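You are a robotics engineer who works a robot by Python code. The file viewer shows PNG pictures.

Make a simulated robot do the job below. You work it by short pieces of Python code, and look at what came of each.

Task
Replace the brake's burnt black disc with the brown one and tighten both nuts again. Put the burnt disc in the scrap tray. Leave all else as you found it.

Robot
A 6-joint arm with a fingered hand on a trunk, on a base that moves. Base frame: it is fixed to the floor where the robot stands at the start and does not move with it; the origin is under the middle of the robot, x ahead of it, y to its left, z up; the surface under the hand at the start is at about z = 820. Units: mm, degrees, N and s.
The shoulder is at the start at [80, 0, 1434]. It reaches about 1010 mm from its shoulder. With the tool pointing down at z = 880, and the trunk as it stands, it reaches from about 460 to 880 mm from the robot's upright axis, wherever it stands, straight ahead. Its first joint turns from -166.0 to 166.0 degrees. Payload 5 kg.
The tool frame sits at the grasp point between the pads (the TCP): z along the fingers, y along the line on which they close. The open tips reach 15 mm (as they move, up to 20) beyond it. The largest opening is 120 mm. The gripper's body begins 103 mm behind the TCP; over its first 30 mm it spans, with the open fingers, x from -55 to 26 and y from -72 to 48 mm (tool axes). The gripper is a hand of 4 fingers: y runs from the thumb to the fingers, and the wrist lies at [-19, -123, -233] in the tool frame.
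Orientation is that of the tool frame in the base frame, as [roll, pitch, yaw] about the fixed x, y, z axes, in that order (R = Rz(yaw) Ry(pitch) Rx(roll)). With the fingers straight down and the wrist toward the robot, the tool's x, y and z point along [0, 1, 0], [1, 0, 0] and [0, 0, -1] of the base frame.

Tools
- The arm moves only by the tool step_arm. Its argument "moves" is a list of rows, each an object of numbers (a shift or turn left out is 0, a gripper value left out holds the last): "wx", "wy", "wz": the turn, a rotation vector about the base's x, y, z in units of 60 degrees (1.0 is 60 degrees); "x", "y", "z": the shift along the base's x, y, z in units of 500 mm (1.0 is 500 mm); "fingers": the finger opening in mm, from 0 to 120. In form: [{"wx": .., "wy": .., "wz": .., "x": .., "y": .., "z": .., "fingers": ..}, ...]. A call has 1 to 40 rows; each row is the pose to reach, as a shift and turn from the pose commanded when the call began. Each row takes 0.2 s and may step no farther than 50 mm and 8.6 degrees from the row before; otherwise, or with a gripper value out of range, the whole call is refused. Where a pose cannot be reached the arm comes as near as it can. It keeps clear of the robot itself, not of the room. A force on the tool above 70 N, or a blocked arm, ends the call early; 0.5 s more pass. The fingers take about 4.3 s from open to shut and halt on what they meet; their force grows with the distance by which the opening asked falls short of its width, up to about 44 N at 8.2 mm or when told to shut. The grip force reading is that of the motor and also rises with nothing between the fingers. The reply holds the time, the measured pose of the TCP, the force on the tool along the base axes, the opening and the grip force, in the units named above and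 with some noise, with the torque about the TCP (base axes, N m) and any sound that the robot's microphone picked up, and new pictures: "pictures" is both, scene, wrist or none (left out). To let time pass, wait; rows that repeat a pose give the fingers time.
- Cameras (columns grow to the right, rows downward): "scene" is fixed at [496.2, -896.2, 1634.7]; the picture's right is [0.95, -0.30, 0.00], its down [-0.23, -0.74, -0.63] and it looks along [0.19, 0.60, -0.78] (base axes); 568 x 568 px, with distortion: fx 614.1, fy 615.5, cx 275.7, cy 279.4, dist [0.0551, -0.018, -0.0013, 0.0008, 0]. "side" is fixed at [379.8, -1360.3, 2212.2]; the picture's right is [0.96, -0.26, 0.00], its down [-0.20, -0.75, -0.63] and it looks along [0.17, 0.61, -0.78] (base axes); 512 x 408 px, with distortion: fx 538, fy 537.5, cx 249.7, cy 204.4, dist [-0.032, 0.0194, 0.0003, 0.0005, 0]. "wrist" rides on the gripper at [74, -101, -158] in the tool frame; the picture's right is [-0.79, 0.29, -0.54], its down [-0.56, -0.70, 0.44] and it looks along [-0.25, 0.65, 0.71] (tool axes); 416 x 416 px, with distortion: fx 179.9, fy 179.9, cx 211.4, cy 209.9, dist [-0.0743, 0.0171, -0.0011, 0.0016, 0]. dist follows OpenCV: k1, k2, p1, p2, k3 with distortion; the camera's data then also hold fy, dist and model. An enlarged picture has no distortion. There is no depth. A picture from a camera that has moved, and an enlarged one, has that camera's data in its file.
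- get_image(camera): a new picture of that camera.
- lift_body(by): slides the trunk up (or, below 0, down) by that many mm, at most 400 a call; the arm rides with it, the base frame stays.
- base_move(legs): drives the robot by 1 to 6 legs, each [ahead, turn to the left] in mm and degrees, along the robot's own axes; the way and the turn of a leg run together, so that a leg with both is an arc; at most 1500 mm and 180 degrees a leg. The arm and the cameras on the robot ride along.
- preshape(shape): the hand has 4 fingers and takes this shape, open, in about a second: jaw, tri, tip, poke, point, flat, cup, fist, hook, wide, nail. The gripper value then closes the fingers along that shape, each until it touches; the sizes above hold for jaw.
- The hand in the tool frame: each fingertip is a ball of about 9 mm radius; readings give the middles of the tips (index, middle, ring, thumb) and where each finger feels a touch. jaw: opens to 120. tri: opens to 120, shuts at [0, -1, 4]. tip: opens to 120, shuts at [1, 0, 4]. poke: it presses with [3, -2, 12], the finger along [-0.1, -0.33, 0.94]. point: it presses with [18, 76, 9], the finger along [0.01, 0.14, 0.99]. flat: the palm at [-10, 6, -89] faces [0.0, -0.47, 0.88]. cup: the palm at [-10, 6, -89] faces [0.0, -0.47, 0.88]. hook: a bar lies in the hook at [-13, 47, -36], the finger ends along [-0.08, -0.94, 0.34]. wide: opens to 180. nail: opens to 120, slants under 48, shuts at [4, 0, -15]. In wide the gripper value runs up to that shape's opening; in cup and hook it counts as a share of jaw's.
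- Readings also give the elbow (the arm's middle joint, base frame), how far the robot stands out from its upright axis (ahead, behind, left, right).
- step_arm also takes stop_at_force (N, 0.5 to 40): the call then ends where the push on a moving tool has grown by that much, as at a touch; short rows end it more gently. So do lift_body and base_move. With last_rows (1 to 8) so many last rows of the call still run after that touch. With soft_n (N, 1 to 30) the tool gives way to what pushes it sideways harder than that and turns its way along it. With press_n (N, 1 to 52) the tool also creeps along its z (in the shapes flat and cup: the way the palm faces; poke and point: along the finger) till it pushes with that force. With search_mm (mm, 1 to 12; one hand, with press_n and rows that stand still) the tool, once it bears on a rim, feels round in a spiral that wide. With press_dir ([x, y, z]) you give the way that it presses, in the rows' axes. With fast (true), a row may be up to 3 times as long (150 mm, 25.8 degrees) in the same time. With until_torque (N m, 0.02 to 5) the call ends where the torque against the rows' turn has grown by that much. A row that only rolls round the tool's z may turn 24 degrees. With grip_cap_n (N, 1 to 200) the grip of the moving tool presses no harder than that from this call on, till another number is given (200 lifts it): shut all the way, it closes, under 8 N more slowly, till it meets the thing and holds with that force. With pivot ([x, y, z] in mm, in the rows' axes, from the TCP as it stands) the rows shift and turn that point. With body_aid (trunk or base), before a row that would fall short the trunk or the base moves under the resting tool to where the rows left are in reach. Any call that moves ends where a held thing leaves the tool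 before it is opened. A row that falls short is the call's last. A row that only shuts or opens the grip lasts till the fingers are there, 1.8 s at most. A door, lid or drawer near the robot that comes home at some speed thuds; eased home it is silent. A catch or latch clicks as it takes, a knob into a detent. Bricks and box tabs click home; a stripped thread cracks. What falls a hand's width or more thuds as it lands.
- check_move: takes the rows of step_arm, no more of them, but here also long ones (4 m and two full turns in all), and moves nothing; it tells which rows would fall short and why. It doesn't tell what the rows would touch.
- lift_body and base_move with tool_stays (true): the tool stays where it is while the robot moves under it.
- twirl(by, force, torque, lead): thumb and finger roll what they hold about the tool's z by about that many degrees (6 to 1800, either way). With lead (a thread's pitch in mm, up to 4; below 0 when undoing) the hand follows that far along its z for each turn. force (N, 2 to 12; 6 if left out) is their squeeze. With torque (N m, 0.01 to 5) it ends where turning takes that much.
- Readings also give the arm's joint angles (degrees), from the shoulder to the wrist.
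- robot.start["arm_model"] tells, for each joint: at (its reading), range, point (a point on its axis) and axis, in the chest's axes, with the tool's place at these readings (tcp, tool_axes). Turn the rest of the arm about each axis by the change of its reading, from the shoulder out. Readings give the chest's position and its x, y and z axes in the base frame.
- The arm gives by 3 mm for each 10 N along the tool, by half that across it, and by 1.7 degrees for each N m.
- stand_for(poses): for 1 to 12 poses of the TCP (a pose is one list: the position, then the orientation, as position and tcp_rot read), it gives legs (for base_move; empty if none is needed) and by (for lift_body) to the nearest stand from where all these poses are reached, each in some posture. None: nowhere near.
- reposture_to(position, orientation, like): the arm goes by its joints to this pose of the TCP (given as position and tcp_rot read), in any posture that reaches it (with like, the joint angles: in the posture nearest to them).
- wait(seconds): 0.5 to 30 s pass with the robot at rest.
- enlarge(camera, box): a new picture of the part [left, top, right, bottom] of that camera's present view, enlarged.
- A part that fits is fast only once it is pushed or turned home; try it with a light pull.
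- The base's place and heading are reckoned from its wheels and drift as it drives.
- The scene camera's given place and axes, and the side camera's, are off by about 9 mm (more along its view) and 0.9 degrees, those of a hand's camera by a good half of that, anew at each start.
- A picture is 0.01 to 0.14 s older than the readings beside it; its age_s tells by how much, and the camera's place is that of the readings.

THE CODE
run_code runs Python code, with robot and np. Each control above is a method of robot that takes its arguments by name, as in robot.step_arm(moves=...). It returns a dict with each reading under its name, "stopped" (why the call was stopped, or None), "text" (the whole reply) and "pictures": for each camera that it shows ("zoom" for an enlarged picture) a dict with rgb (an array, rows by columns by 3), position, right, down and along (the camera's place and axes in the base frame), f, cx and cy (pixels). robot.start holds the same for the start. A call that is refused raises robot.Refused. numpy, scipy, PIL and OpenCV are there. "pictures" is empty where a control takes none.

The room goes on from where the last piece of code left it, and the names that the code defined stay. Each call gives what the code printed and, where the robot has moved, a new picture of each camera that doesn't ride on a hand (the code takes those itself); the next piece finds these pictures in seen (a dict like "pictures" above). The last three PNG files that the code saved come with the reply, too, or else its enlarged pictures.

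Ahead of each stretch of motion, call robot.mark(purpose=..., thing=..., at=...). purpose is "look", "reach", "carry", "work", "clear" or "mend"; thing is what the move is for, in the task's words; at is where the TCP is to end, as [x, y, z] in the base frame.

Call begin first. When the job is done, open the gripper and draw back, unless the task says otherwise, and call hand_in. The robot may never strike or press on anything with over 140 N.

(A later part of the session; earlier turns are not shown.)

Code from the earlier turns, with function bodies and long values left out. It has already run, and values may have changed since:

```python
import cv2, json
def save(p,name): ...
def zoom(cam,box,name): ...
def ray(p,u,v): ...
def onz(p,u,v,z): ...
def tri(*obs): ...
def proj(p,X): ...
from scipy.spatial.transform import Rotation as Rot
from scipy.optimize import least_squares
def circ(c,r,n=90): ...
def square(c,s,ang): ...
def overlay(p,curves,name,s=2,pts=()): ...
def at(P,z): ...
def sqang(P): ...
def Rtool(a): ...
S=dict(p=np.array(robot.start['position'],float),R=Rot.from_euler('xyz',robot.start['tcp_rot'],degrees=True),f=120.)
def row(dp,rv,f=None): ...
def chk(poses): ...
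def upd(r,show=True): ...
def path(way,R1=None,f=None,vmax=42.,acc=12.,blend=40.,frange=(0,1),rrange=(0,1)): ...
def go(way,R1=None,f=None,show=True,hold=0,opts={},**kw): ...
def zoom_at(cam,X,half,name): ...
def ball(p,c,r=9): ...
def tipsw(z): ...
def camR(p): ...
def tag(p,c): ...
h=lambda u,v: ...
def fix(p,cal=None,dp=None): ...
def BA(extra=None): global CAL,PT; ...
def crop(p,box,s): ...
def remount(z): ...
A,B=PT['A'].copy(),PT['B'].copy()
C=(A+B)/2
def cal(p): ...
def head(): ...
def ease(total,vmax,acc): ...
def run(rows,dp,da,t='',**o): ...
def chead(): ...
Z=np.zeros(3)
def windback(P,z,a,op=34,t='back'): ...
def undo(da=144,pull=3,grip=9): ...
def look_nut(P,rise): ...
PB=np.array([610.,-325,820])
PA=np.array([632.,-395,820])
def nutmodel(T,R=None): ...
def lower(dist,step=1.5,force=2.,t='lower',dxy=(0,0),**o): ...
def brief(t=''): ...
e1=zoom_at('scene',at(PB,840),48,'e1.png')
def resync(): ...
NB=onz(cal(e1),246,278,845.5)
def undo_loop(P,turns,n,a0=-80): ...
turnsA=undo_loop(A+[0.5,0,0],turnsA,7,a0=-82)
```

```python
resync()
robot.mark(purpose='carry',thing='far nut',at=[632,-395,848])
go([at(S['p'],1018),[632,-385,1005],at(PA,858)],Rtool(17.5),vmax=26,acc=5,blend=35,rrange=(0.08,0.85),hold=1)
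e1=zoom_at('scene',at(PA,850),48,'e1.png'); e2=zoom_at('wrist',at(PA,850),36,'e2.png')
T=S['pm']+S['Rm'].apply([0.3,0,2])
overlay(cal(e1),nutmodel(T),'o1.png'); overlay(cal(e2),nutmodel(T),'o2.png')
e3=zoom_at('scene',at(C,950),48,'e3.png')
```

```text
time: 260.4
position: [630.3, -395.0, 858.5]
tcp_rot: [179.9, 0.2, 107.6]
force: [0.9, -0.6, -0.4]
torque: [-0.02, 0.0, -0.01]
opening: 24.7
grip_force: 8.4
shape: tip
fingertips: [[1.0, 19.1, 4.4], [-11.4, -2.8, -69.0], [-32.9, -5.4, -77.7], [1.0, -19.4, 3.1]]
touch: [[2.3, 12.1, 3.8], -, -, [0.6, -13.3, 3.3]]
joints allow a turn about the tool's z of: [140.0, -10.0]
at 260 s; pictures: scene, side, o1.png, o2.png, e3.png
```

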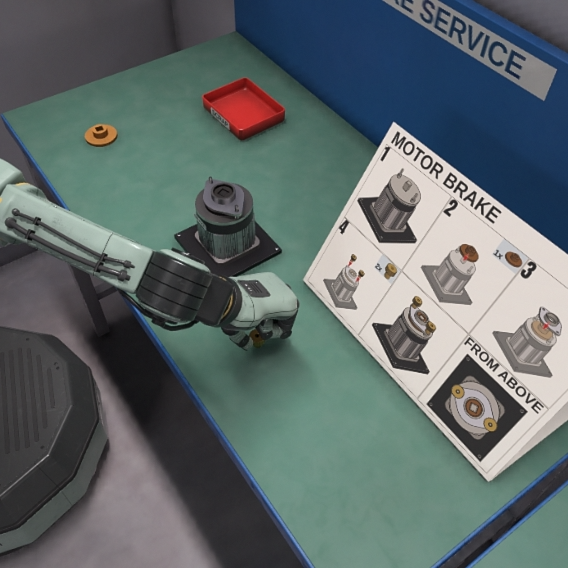

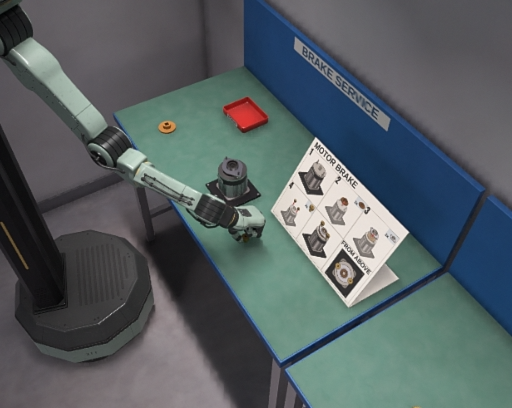

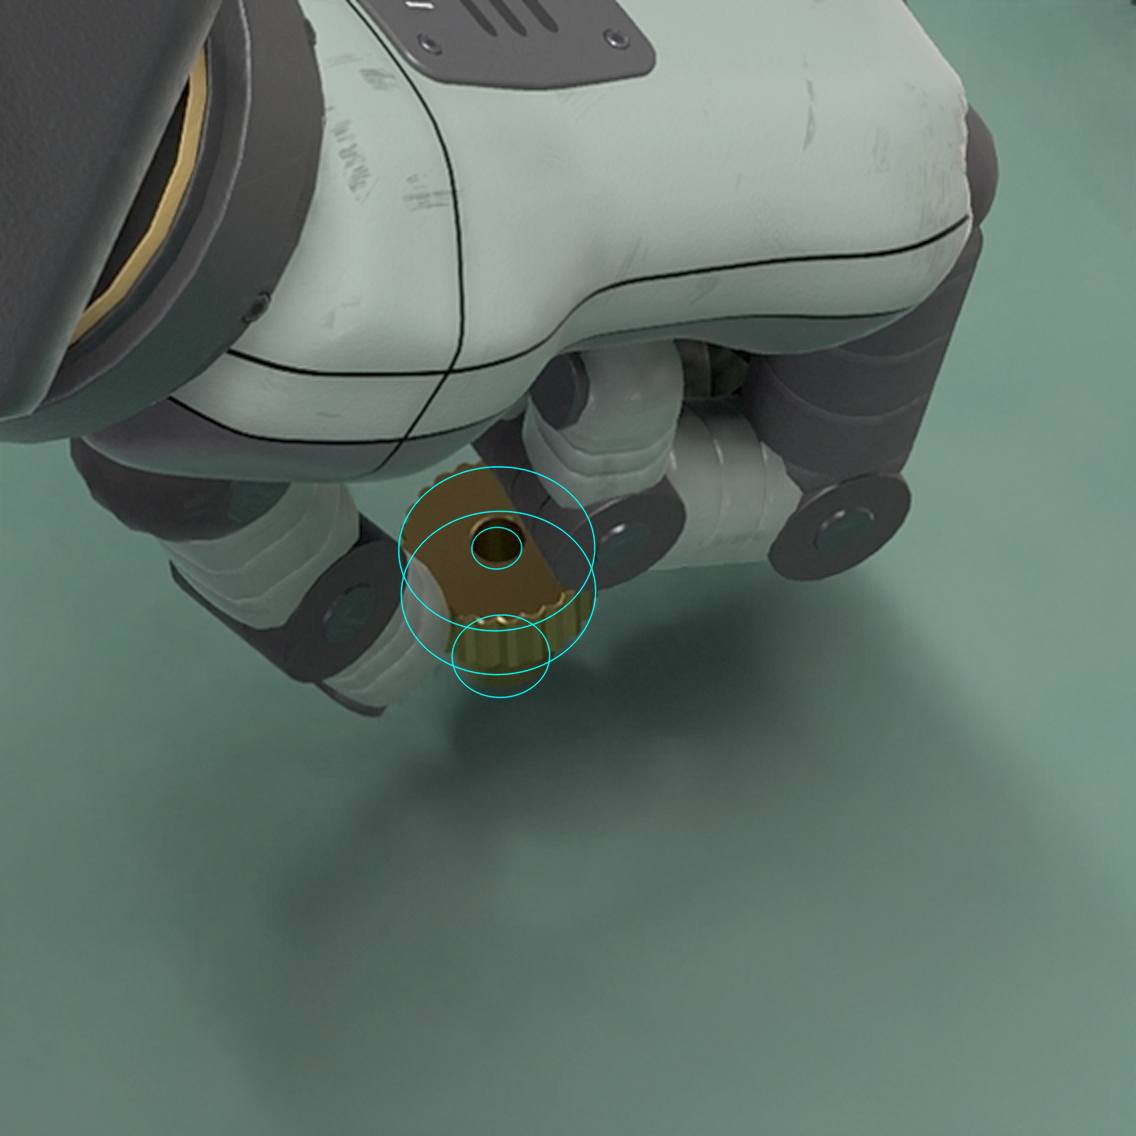

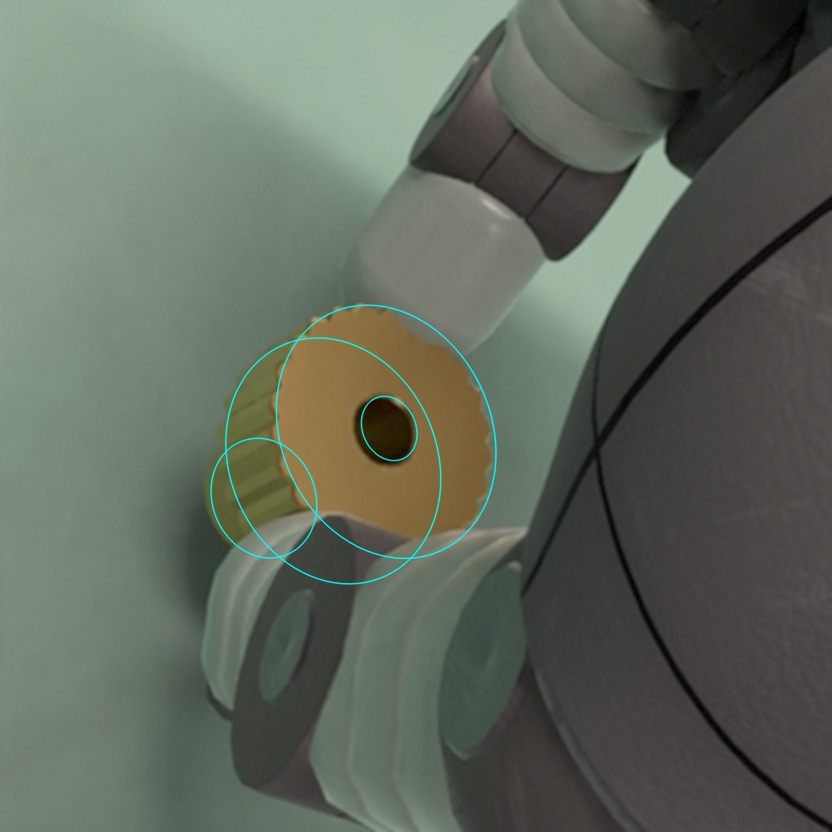

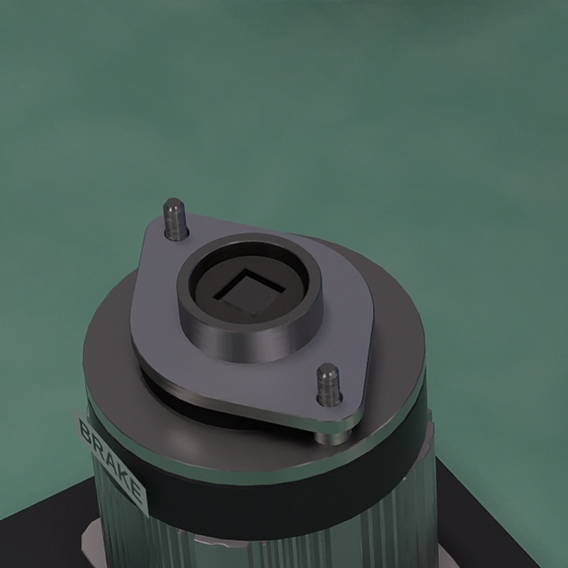

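```python
r=lower(16,1.5,2.0)
assert r['stopped'] and abs(S['pm'][2]-847.3)<2.5
robot.mark(purpose='clear',thing='far nut',at=[631,-395,900])
run([row(Z,Z,38)],Z,0,'open')
robot.mark(purpose='reach',thing='brake plate',at=[643.1,-171,954])
G=C-Rtool(17).apply([0.8,-0.6,0])
go([at(S['p'],1000),at(G,1000),at(G,966)],Rtool(17),f=52,vmax=28,acc=6,blend=35,frange=(0.15,1),hold=1)
e1=zoom_at('scene',(PA+PB)/2+[0,0,20],48,'e1.png')
d1=zoom_at('scene',at(C,955),48,'d1.png');d2=zoom_at('wrist',at(C,950),50,'d2.png')
for z,n in((d1,'o1.png'),(d2,'o2.png')): overlay(cal(z),[circ(at(C,952.7),19.8),circ(at(A,953),3),circ(at(B,953),3)]+[ball(z,t) for t in tipsw(z)],n)
save(e1,'e1.png')
```

```text
lower t 263.1 [630.8, -395.6, 846.0] [179.9, 0.3, 107.6] F [0.1, -0.1, -0.7] T [-0.01, -0.02, 0.01] op 24.7 8.9 stopped in row 11: the force on the tool changed by as much as was asked; the commanded pose now lies on the r {'touch': [[2.2, 11.8, 3.7], None, None, [-0.5, -12.5, 3.2]]}
open t 264.8 [630.7, -395.7, 845.9] [179.9, 0.3, 107.6] F [0.09, 0.05, 0.02] T [0.0, -0.03, 0.0] op 40.6 0.0  {}
time: 268.8
position: [643.1, -172.3, 965.7]
tcp_rot: [-179.8, 0.3, 107.5]
force: [0.1, -0.2, 0.0]
torque: [-0.01, 0.02, -0.01]
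opening: 51.7
grip_force: 0.1
shape: tip
fingertips: [[-0.5, 35.6, 5.0], [-11.1, -4.7, -56.3], [-32.5, -8.2, -66.1], [0.2, -35.1, 2.9]]
joints allow a turn about the tool's z of: [120.0, -70.0]
at 269 s; pictures: scene, side, o1.png, o2.png, e1.png
```

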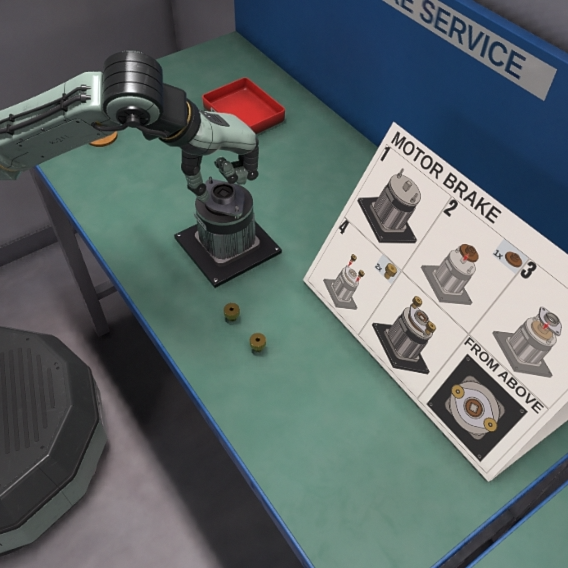

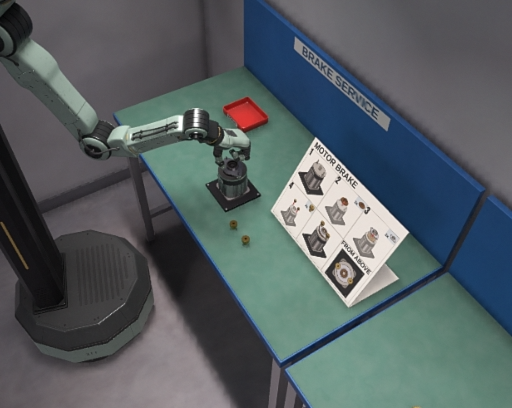

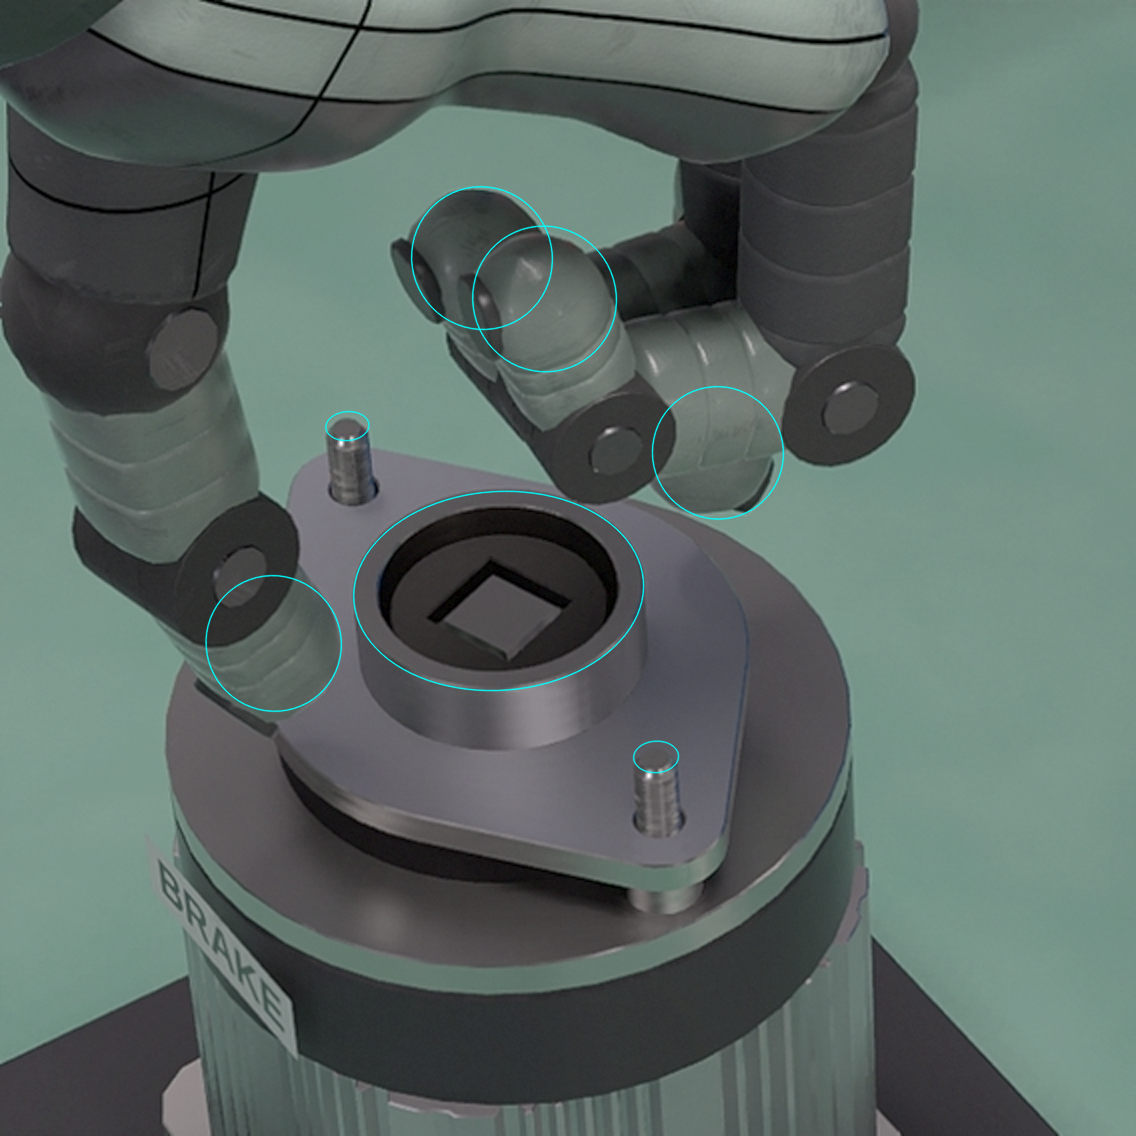

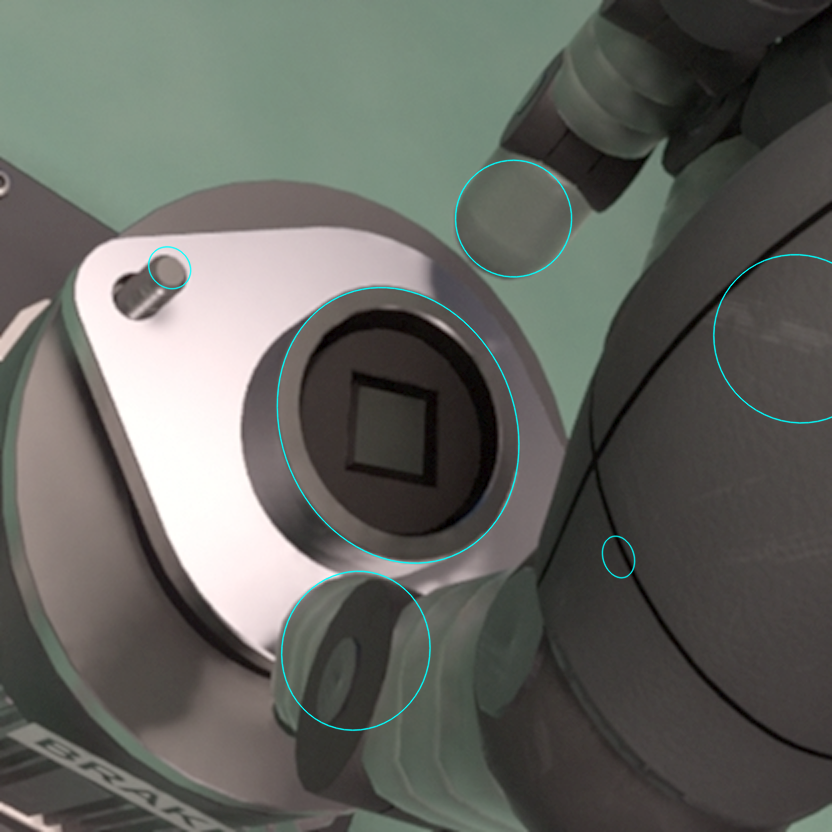

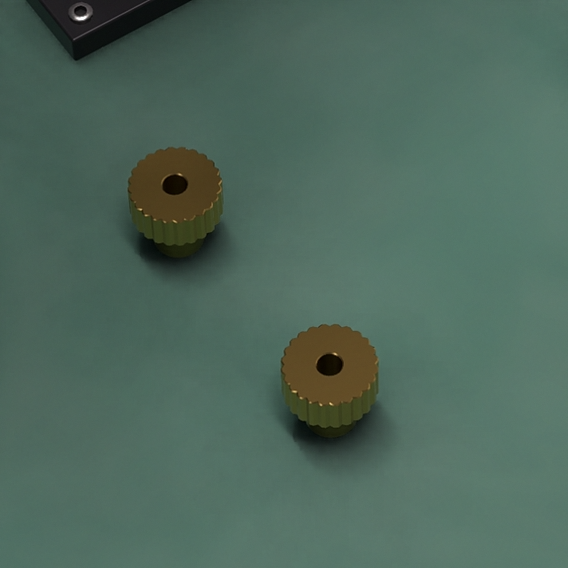

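```python
NB=onz(cal(e1),174.5,183.5,845.3); NA=onz(cal(e1),329.5,363.5,845.3); print(NB,NA)
r=lower(11.7,2,2.5)
r=run([row(Z,Z,0)],Z,0,'grip',grip_cap_n=14); print(r['fingertips'])
g1=zoom_at('scene',at(C,955),48,'g1.png');g2=zoom_at('wrist',at(C,950),50,'g2.png')
PLATE_CMD=S['p'].copy(); PLATE_M=S['pm'].copy()
```

```text
[ 608.68 -325.32  845.3 ] [ 631.62 -393.55  845.3 ]
lower t 270.3 [642.6, -171.9, 953.2] [-179.8, 0.2, 107.5] F [-0.1, 0.2, 0.3] T [0.01, -0.01, 0.01] op 51.7 0.1  {}
grip t 272.0 [642.9, -171.9, 953.4] [-179.8, 0.3, 107.5] F [0.03, 0.06, 0.23] T [0.0, -0.01, -0.04] op 40.9 14.0  {'touch': [[-0.1, 34.6, 15.3], None, None, [1.9, -33.1, 14.7]]}
[[0.1, 32.6, 5.2], [-10.8, -3.5, -63.0], [-32.4, -7.3, -72.0], [0.4, -29.5, 4.1]]
at 272 s; pictures: scene, side, g1.png, g2.png
```

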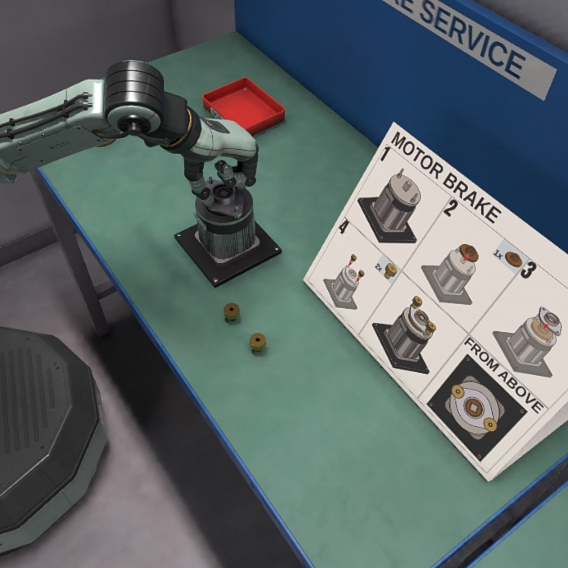

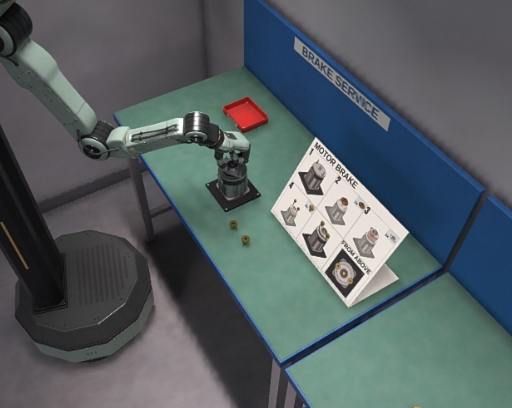

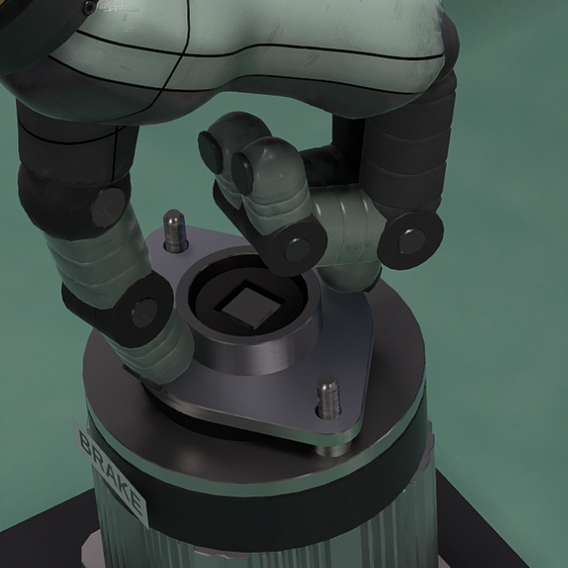

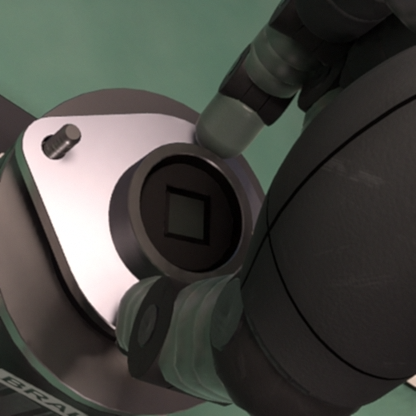

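```python
robot.mark(purpose='mend',thing='brake plate',at=[643,-171.9,956])
up=np.array([0,0,2.6])
run([row(Z,Z,46),row(up,Z),row(up,Z)],up,0,'ease')
r=run([row(Z,Z,0)],Z,0,'grip',grip_cap_n=14); print(r['fingertips'])
g1=zoom_at('scene',at(C,955),48,'g1.png');g2=zoom_at('wrist',at(C,950),50,'g2.png')
PLATE_CMD=S['p'].copy(); PLATE_M=S['pm'].copy()
```

```text
ease t 273.3 [642.5, -173.0, 957.8] [-179.8, 0.3, 107.5] F [0.3, 1.4, 0.0] T [0.0, 0.01, -0.01] op 45.4 0.2  {}
grip t 274.6 [643.7, -175.1, 957.7] [-179.9, 0.3, 107.3] F [0.64, -0.58, 0.05] T [-0.02, 0.03, -0.04] op 36.1 13.6  {'touch': [[2.2, 19.7, 5.2], None, None, [0.3, -20.3, 4.5]]}
[[0.9, 26.1, 4.2], [-11.0, -3.5, -61.4], [-32.6, -8.2, -71.0], [0.7, -27.1, 2.9]]
at 275 s; pictures: scene, side, g1.png, g2.png
```

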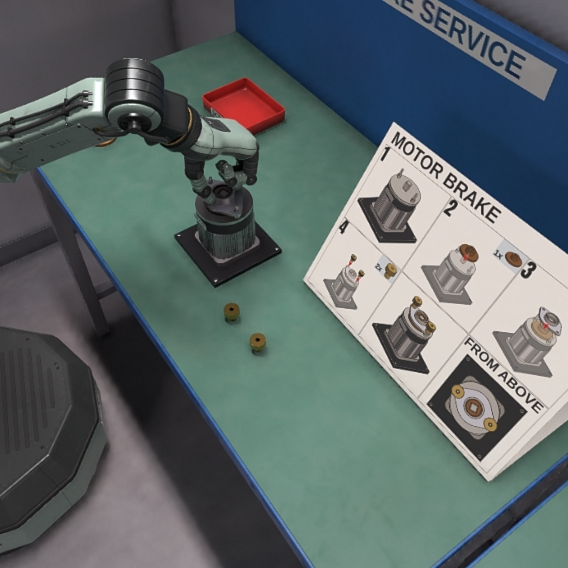

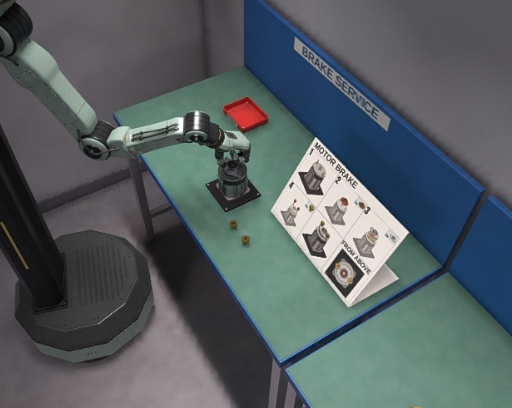

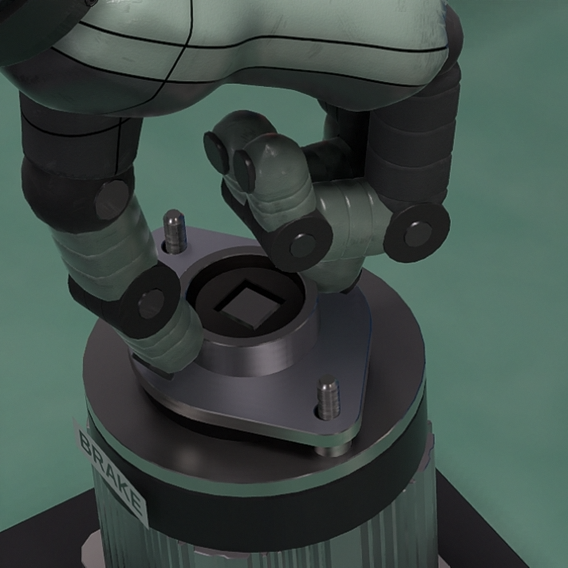

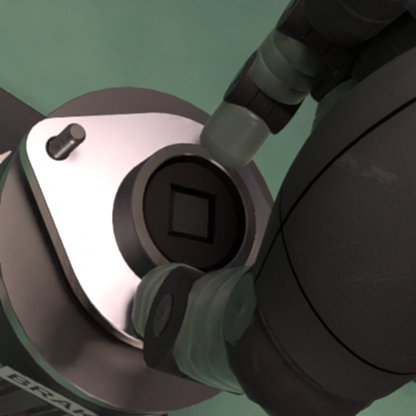

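```python
def fit_edges(p,curves_fn,x0,win=5,iters=3,show=None,sig=None):
    """fit model curves to the strongest nearby image edges"""
    g=cv2.GaussianBlur(np.sqrt(np.asarray(p['rgb']).astype(np.float32)),(0,0),0.8)
    from scipy.ndimage import map_coordinates
    x=np.array(x0,float)
    for it in range(iters):
        cs=curves_fn(x); U=[];N=[]
        for c in cs:
            uv=proj(p,c); t=np.gradient(uv,axis=0); t/=np.linalg.norm(t,axis=1)[:,None]; U.append(uv);N.append(np.stack([-t[:,1],t[:,0]],1))
        U=np.vstack(U);N=np.vstack(N); w=max(2,win/(it+1)); s=np.arange(-w,w+.01,.25)
        Q=U[:,None]+s[None,:,None]*N[:,None]
        v=np.stack([map_coordinates(g[...,k],[Q[...,1],Q[...,0]],order=3,mode='nearest') for k in range(3)],-1)
        d=np.linalg.norm(np.gradient(v,axis=1),axis=-1)*4; j=d.argmax(1); ok=(d.max(1)>0.25)&(j>0)&(j<len(s)-1)
        E=Q[np.arange(len(j)),j]
        def res(y):
            r=np.sum((np.vstack([proj(p,c) for c in curves_fn(y)])-E)*N,1)[ok]
            return r if sig is None else np.r_[r,(y-np.array(x0))/sig]
        o=least_squares(res,x,loss='cauchy',f_scale=0.5); x=o.x
    if show: overlay(p,curves_fn(x),show)
    return x,round(float(np.median(abs(o.fun))),2),int(ok.sum())
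def intool(z,X): return z['tR'].inv().apply(np.array(X)-z['tp'])
fn=lambda x:[circ([x[0],x[1],952.8],19.8),circ([x[0],x[1],952.8],16.4)]
x,e,n=fit_edges(cal(g2),fn,C[:2]+[0.5,-1],win=8,show='o2.png'); print(x,e,n,intool(g2,at(x,952.8)))
x,e,n=fit_edges(cal(g1),fn,C[:2],win=5); print(x,e,n)
overlay(cal(g1),fn(x)+[ball(g1,t) for t in tipsw(g1)],'o1.png')
print(S['p'],S['r']['chest position'],S['r']['chest axes'])
```

```text
[ 642.61 -173.24] 0.35 157 [ 2.12 -0.48  4.89]
[ 641.99 -171.18] 0.28 133
[ 643.94 -171.56  956.9 ] [-0.2, -0.6, 1433.7] [[1.0, -0.0001, -0.0003], [0.0001, 1.0, 0.0003], [0.0003, -0.0003, 1.0]]
at 275 s; pictures: o2.png, o1.png
```

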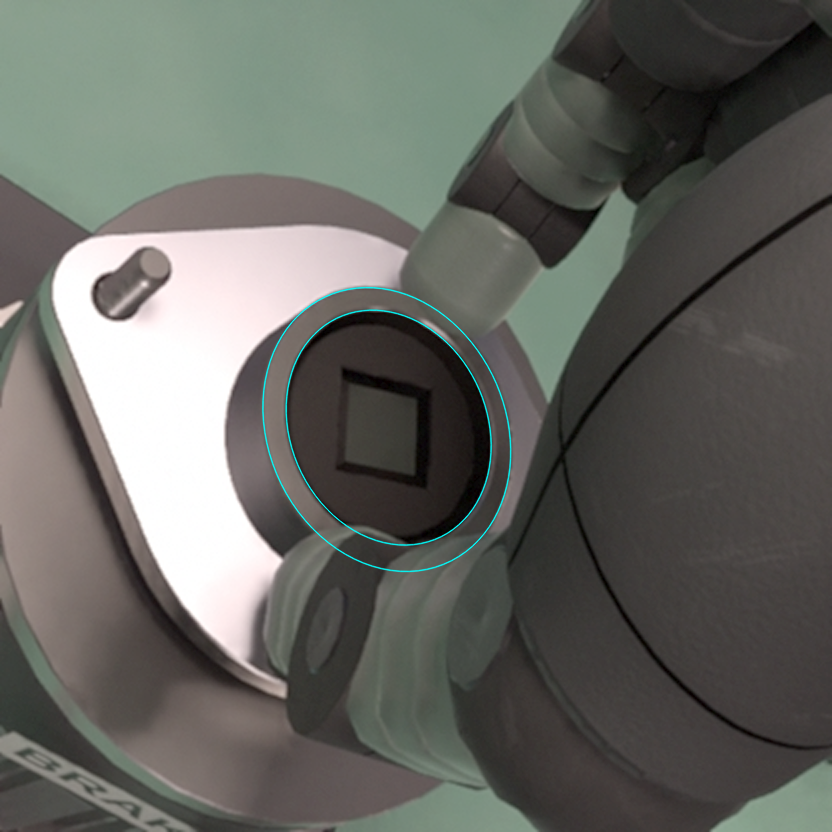

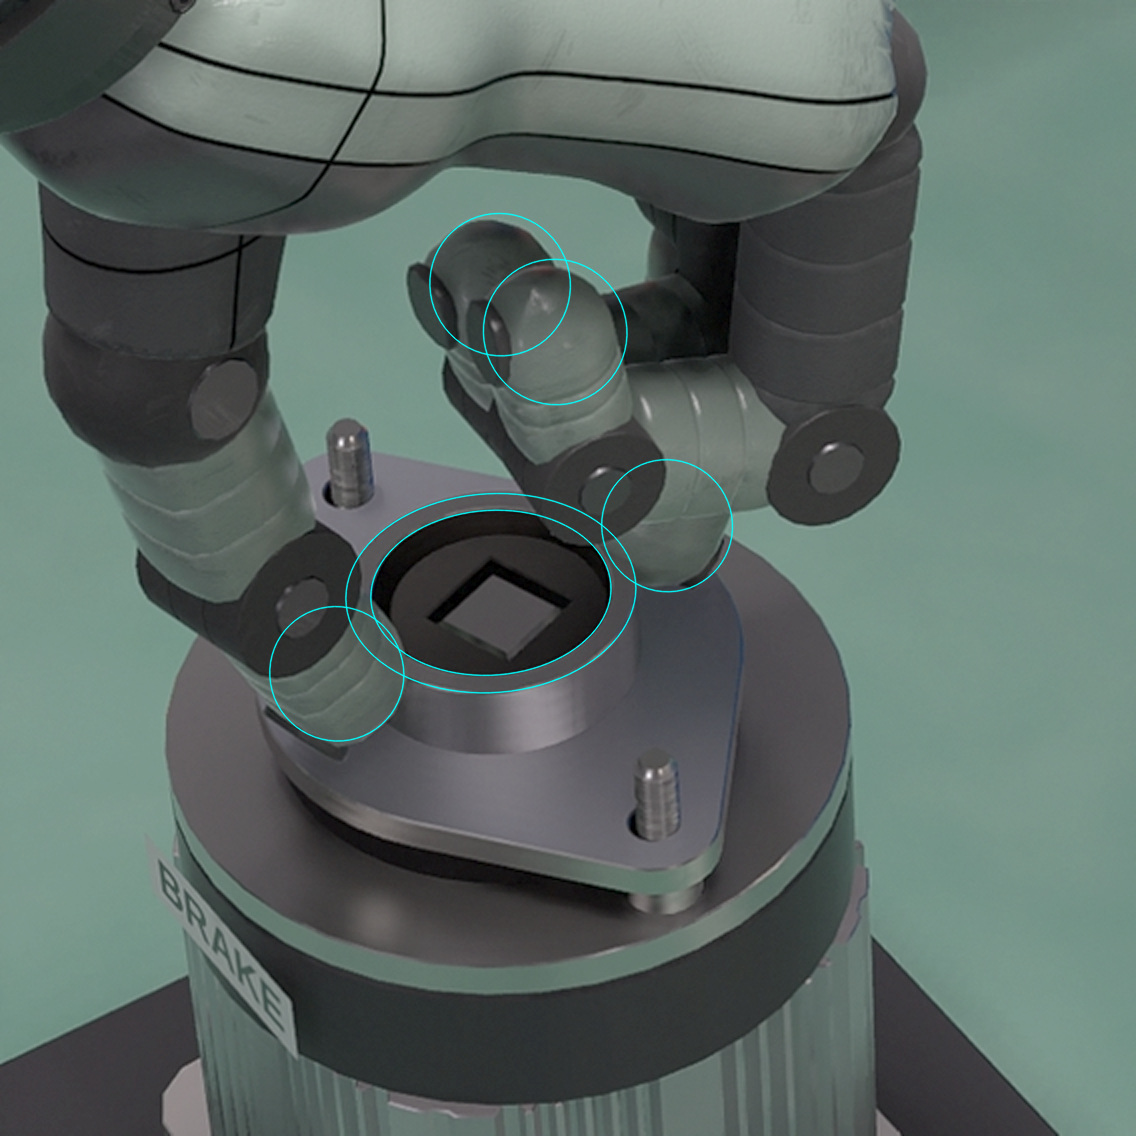

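```python
robot.mark(purpose='mend',thing='brake plate',at=[643,-171,954.7])
dp=np.array([-0.9,1.0,-2.2])
r=run([row(Z,Z,0),row(dp*0.5,Z),row(dp,Z),row(dp,Z)],dp,0,'slide',grip_cap_n=1); print(r['fingertips'])
r=run([row(Z,Z,0)],Z,0,'grip',grip_cap_n=14); print(r['fingertips'])
g1=zoom_at('scene',at(C,955),48,'g1.png');g2=zoom_at('wrist',at(C,950),50,'g2.png')
PLATE_CMD=S['p'].copy(); PLATE_M=S['pm'].copy()
x,e,n=fit_edges(cal(g2),fn,C[:2]+[0,0],win=8,show='o2.png'); print(x,e,n,intool(g2,at(x,952.8)))
x,e,n=fit_edges(cal(g1),fn,C[:2],win=5); print(x,e,n)
overlay(cal(g1),fn(x)+[ball(g1,t) for t in tipsw(g1)],'o1.png')
```

```text
slide t 275.9 [641.9, -171.1, 955.4] [-180.0, 0.3, 107.5] F [1.5, -2.2, 3.4] T [0.04, -0.04, 0.0] op 35.5 0.9  {'touch': [[1.9, 24.8, 8.8], None, None, [2.5, -22.5, 6.6]]}
[[-0.5, 28.4, 5.4], [-11.2, -3.3, -60.5], [-33.1, -6.6, -70.4], [0.3, -27.9, 3.9]]
grip t 276.6 [641.8, -170.7, 955.3] [-180.0, 0.3, 107.5] F [2.09, -0.74, 2.75] T [0.04, -0.08, -0.01] op 34.6 14.3  {'touch': [[0.1, 21.7, 6.2], None, None, [0.9, -19.4, 3.7]]}
[[-0.5, 26.2, 4.5], [-11.0, -4.3, -63.5], [-32.6, -8.2, -71.5], [-0.6, -25.8, 3.4]]
[ 641.   -170.58] 0.6 142 [ 0.37 -0.73  2.5 ]
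[ 642.37 -170.96] 0.27 148
at 277 s; pictures: scene, side, g2.png, o2.png, o1.png
```

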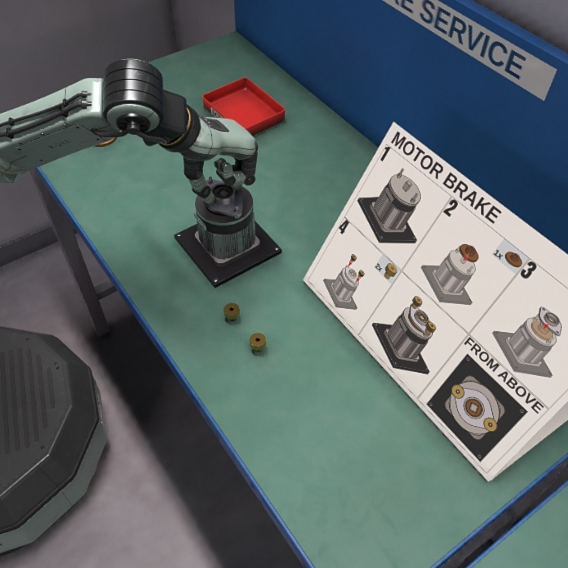

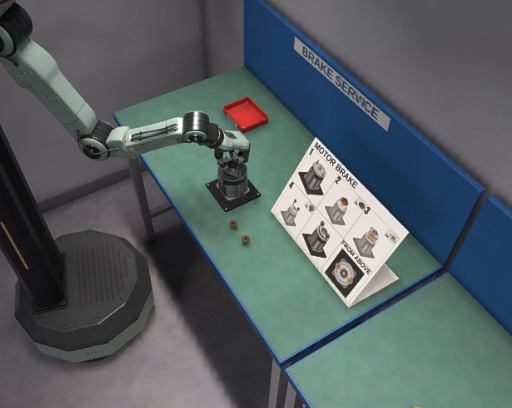

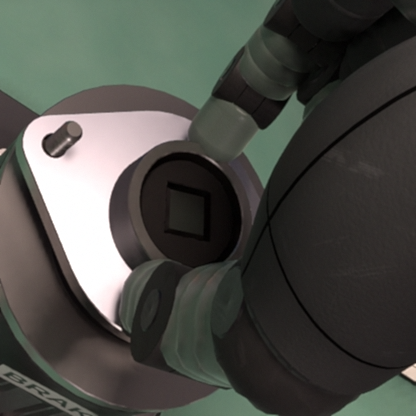

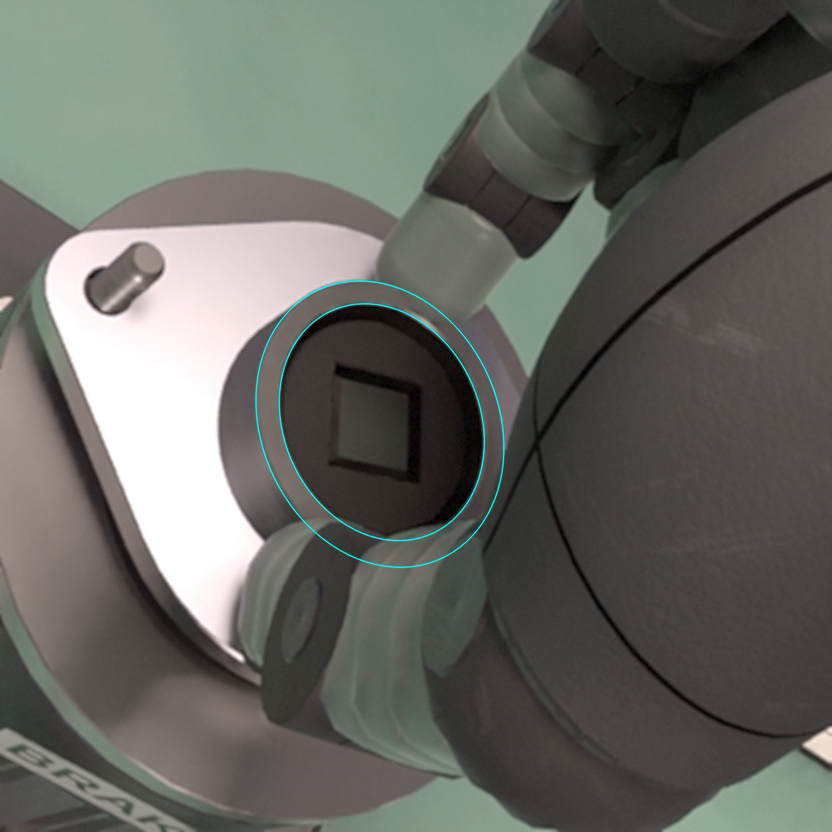

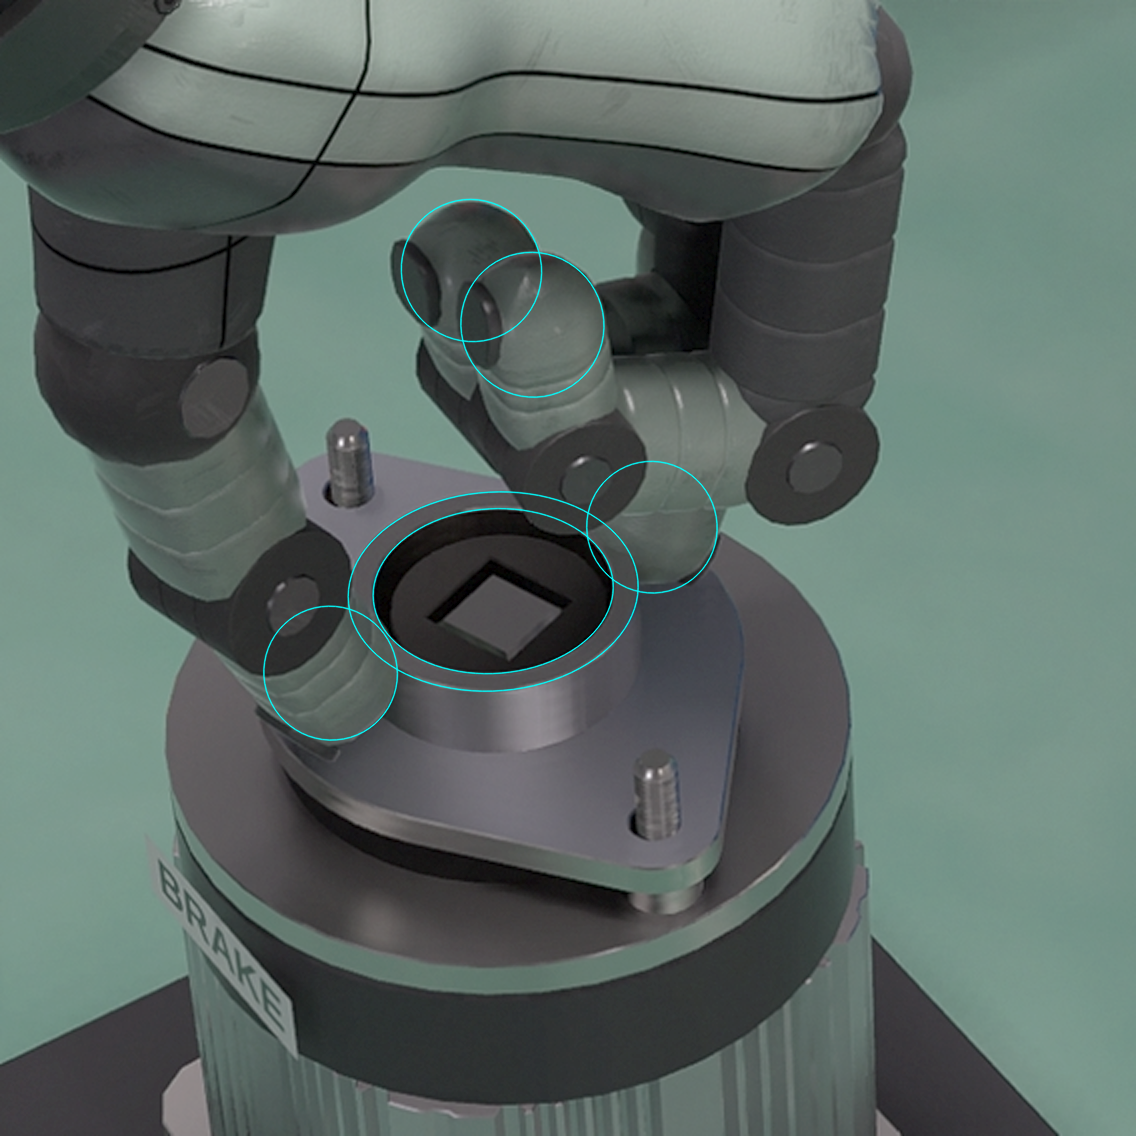

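```python
PP=np.array([565.,-20,820])
robot.mark(purpose='carry',thing='brake plate',at=[565,-20,839])
p=S['p']+[0.7,-0.2,0]
go([p+[0,0,2],p+[0,0,28]],vmax=5,acc=2,blend=1,opts=dict(stop_at_force=14),show=False); brief('lift')
g3=zoom_at('scene',at(C,965),48,'g3.png');g4=zoom_at('wrist',at(C,975),50,'g4.png')
```

```text
lift t 278.7 [643.8, -171.9, 982.8] [-179.8, 0.3, 107.5] F [0.9, 0.8, -2.1] T [0.0, 0.0, -0.01] op 32.0 13.5  {'touch': [[-0.4, 19.8, 4.7], None, None, [0.5, -20.5, 5.5]]}
at 279 s; pictures: scene, side, g3.png, g4.png
```

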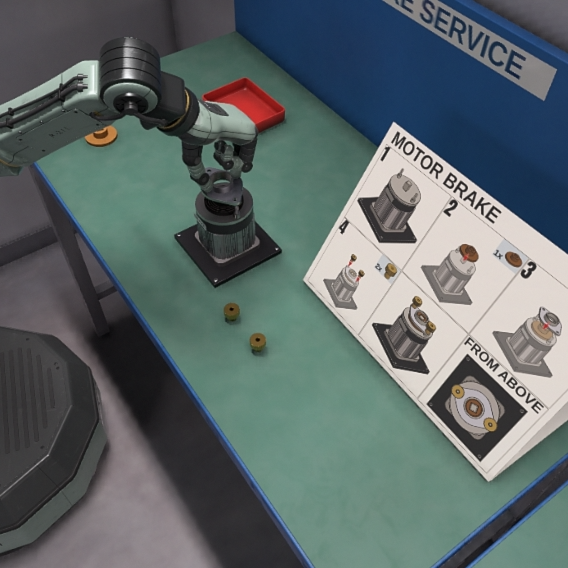

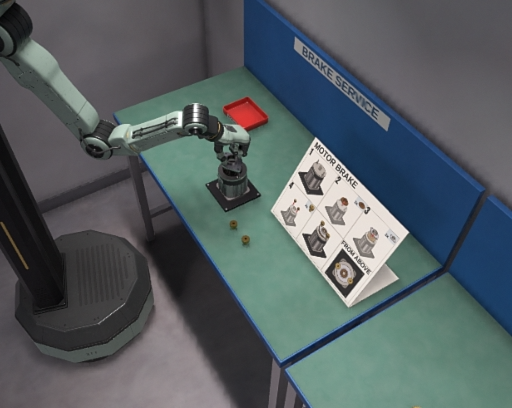

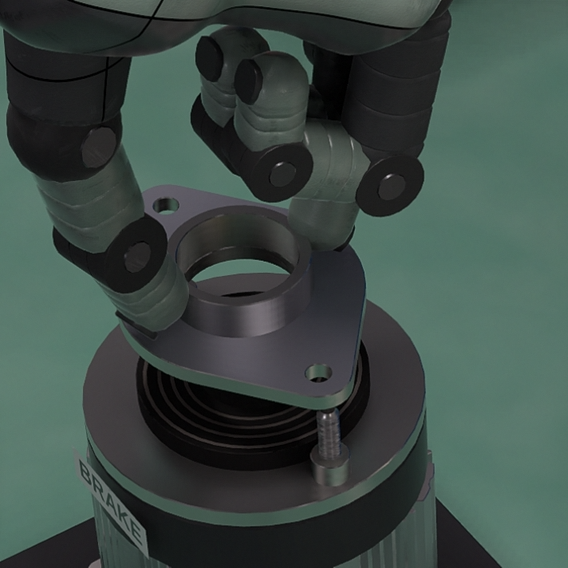

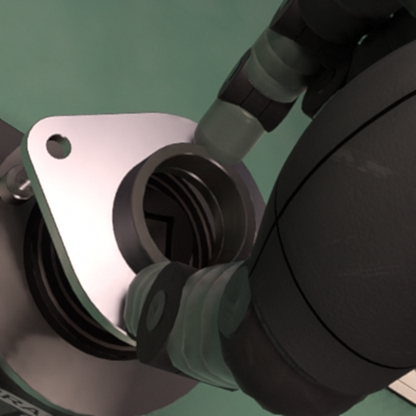

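```python
print(S['r']['fingertips'])
def plate(x):  # x: collar top centre, yaw of the hole line, tilts
    R=Rot.from_rotvec([x[4],x[5],0],degrees=True)*Rot.from_rotvec([0,0,x[3]],degrees=True)
    cs=[circ([0,0,0],19.8),circ([0,0,0],16.4),circ([40,0,-12],3.7,30),circ([-40,0,-12],3.7,30)]
    return [np.array(x[:3])+R.apply(c) for c in cs]
for z,zz,n in((g1,952.8,None),(g2,952.8,None),(g3,979.5,'o1.png'),(g4,979.5,'o2.png')):
    x,e,k=fit_edges(cal(z),plate,[z['tp'][0]-.7,z['tp'][1]+.3,zz,106.9,0,0],win=8,show=n,sig=np.array([5,5,.3,3,3,3])); print(x,e,k,intool(z,x[:3]))
```

```text
[[-0.4, 27.1, 4.8], [-11.2, -3.6, -70.1], [-34.3, -5.1, -77.7], [0.8, -27.8, 4.4]]
[ 643.84 -163.61  945.87  106.99    0.54    0.16] 0.36 205 [6.2  4.07 9.4 ]
[ 642.44 -170.87  950.75  106.46   -0.24   -0.14] 0.39 181 [-0.33  0.56  4.55]
[ 641.33 -172.11  979.4   106.08    0.03   -0.2 ] 0.5 207 [ 0.56 -2.4   3.4 ]
[ 642.77 -171.61  978.07  106.     -0.04   -0.09] 0.31 181 [ 0.61 -0.88  4.73]
at 279 s; pictures: o1.png, o2.png
```

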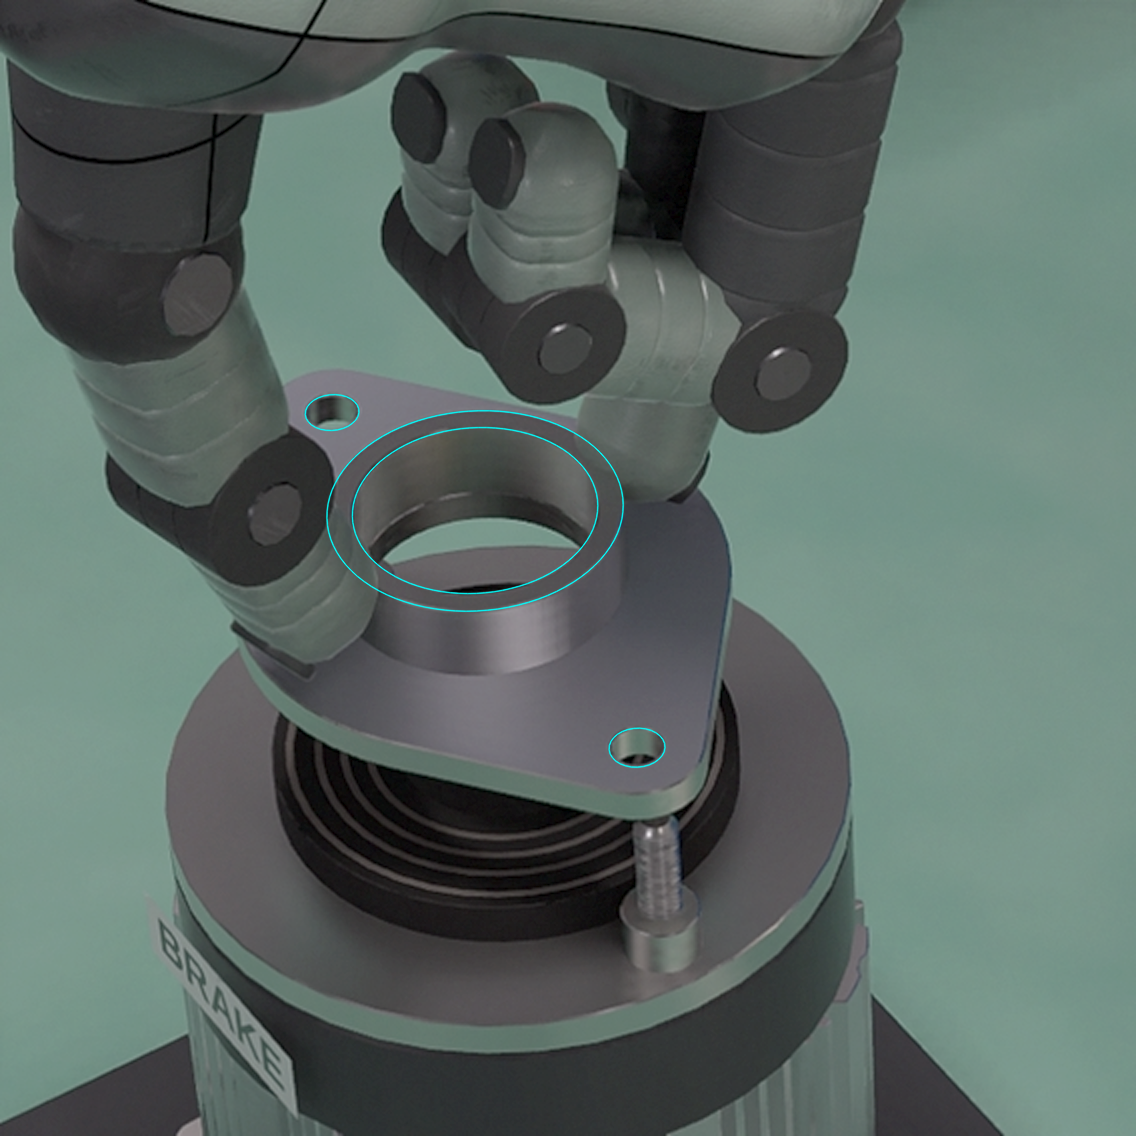

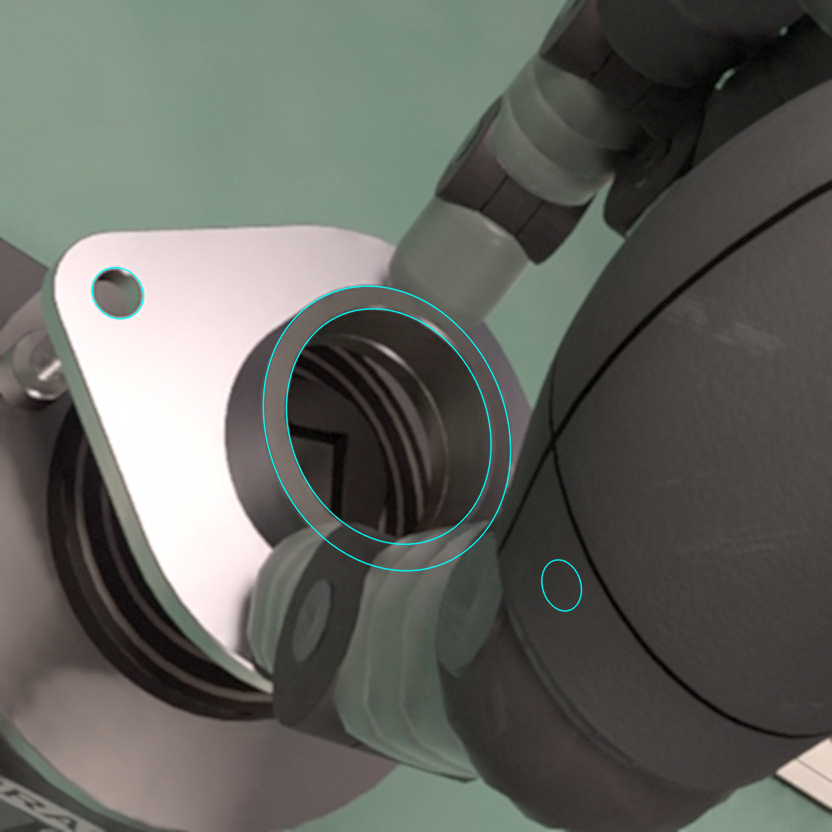

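```python
go([at(S['p'],1000),at(PP,995),at(PP,847)],vmax=22,acc=4,blend=35,show=False); brief('carry')
assert not S['r']['stopped']
r=lower(11,1.5,3.0)
g5=zoom_at('scene',at(PP,835),48,'g5.png');g6=zoom_at('wrist',at(PP,835),50,'g6.png')
g7=zoom_at('scene',at(C,940),40,'g7.png')
```

```text
carry t 282.8 [564.2, -21.4, 846.8] [-179.7, 0.2, 107.5] F [-0.4, 0.0, -2.0] T [-0.01, -0.02, 0.05] op 32.7 14.0  {'touch': [[0.2, 20.0, 4.9], None, None, [2.2, -19.8, 4.3]]}
lower t 284.8 [562.9, -20.3, 840.6] [-179.8, 0.3, 107.5] F [0.7, -0.2, 0.3] T [0.01, 0.02, 0.0] op 33.2 14.4 stopped in row 7: the force on the tool changed by as much as was asked; the commanded pose now lies on the ro {'touch': [[-0.1, 20.2, 5.6], None, None, [1.7, -19.7, 3.3]]}
at 285 s; pictures: scene, side, g5.png, g6.png, g7.png
```

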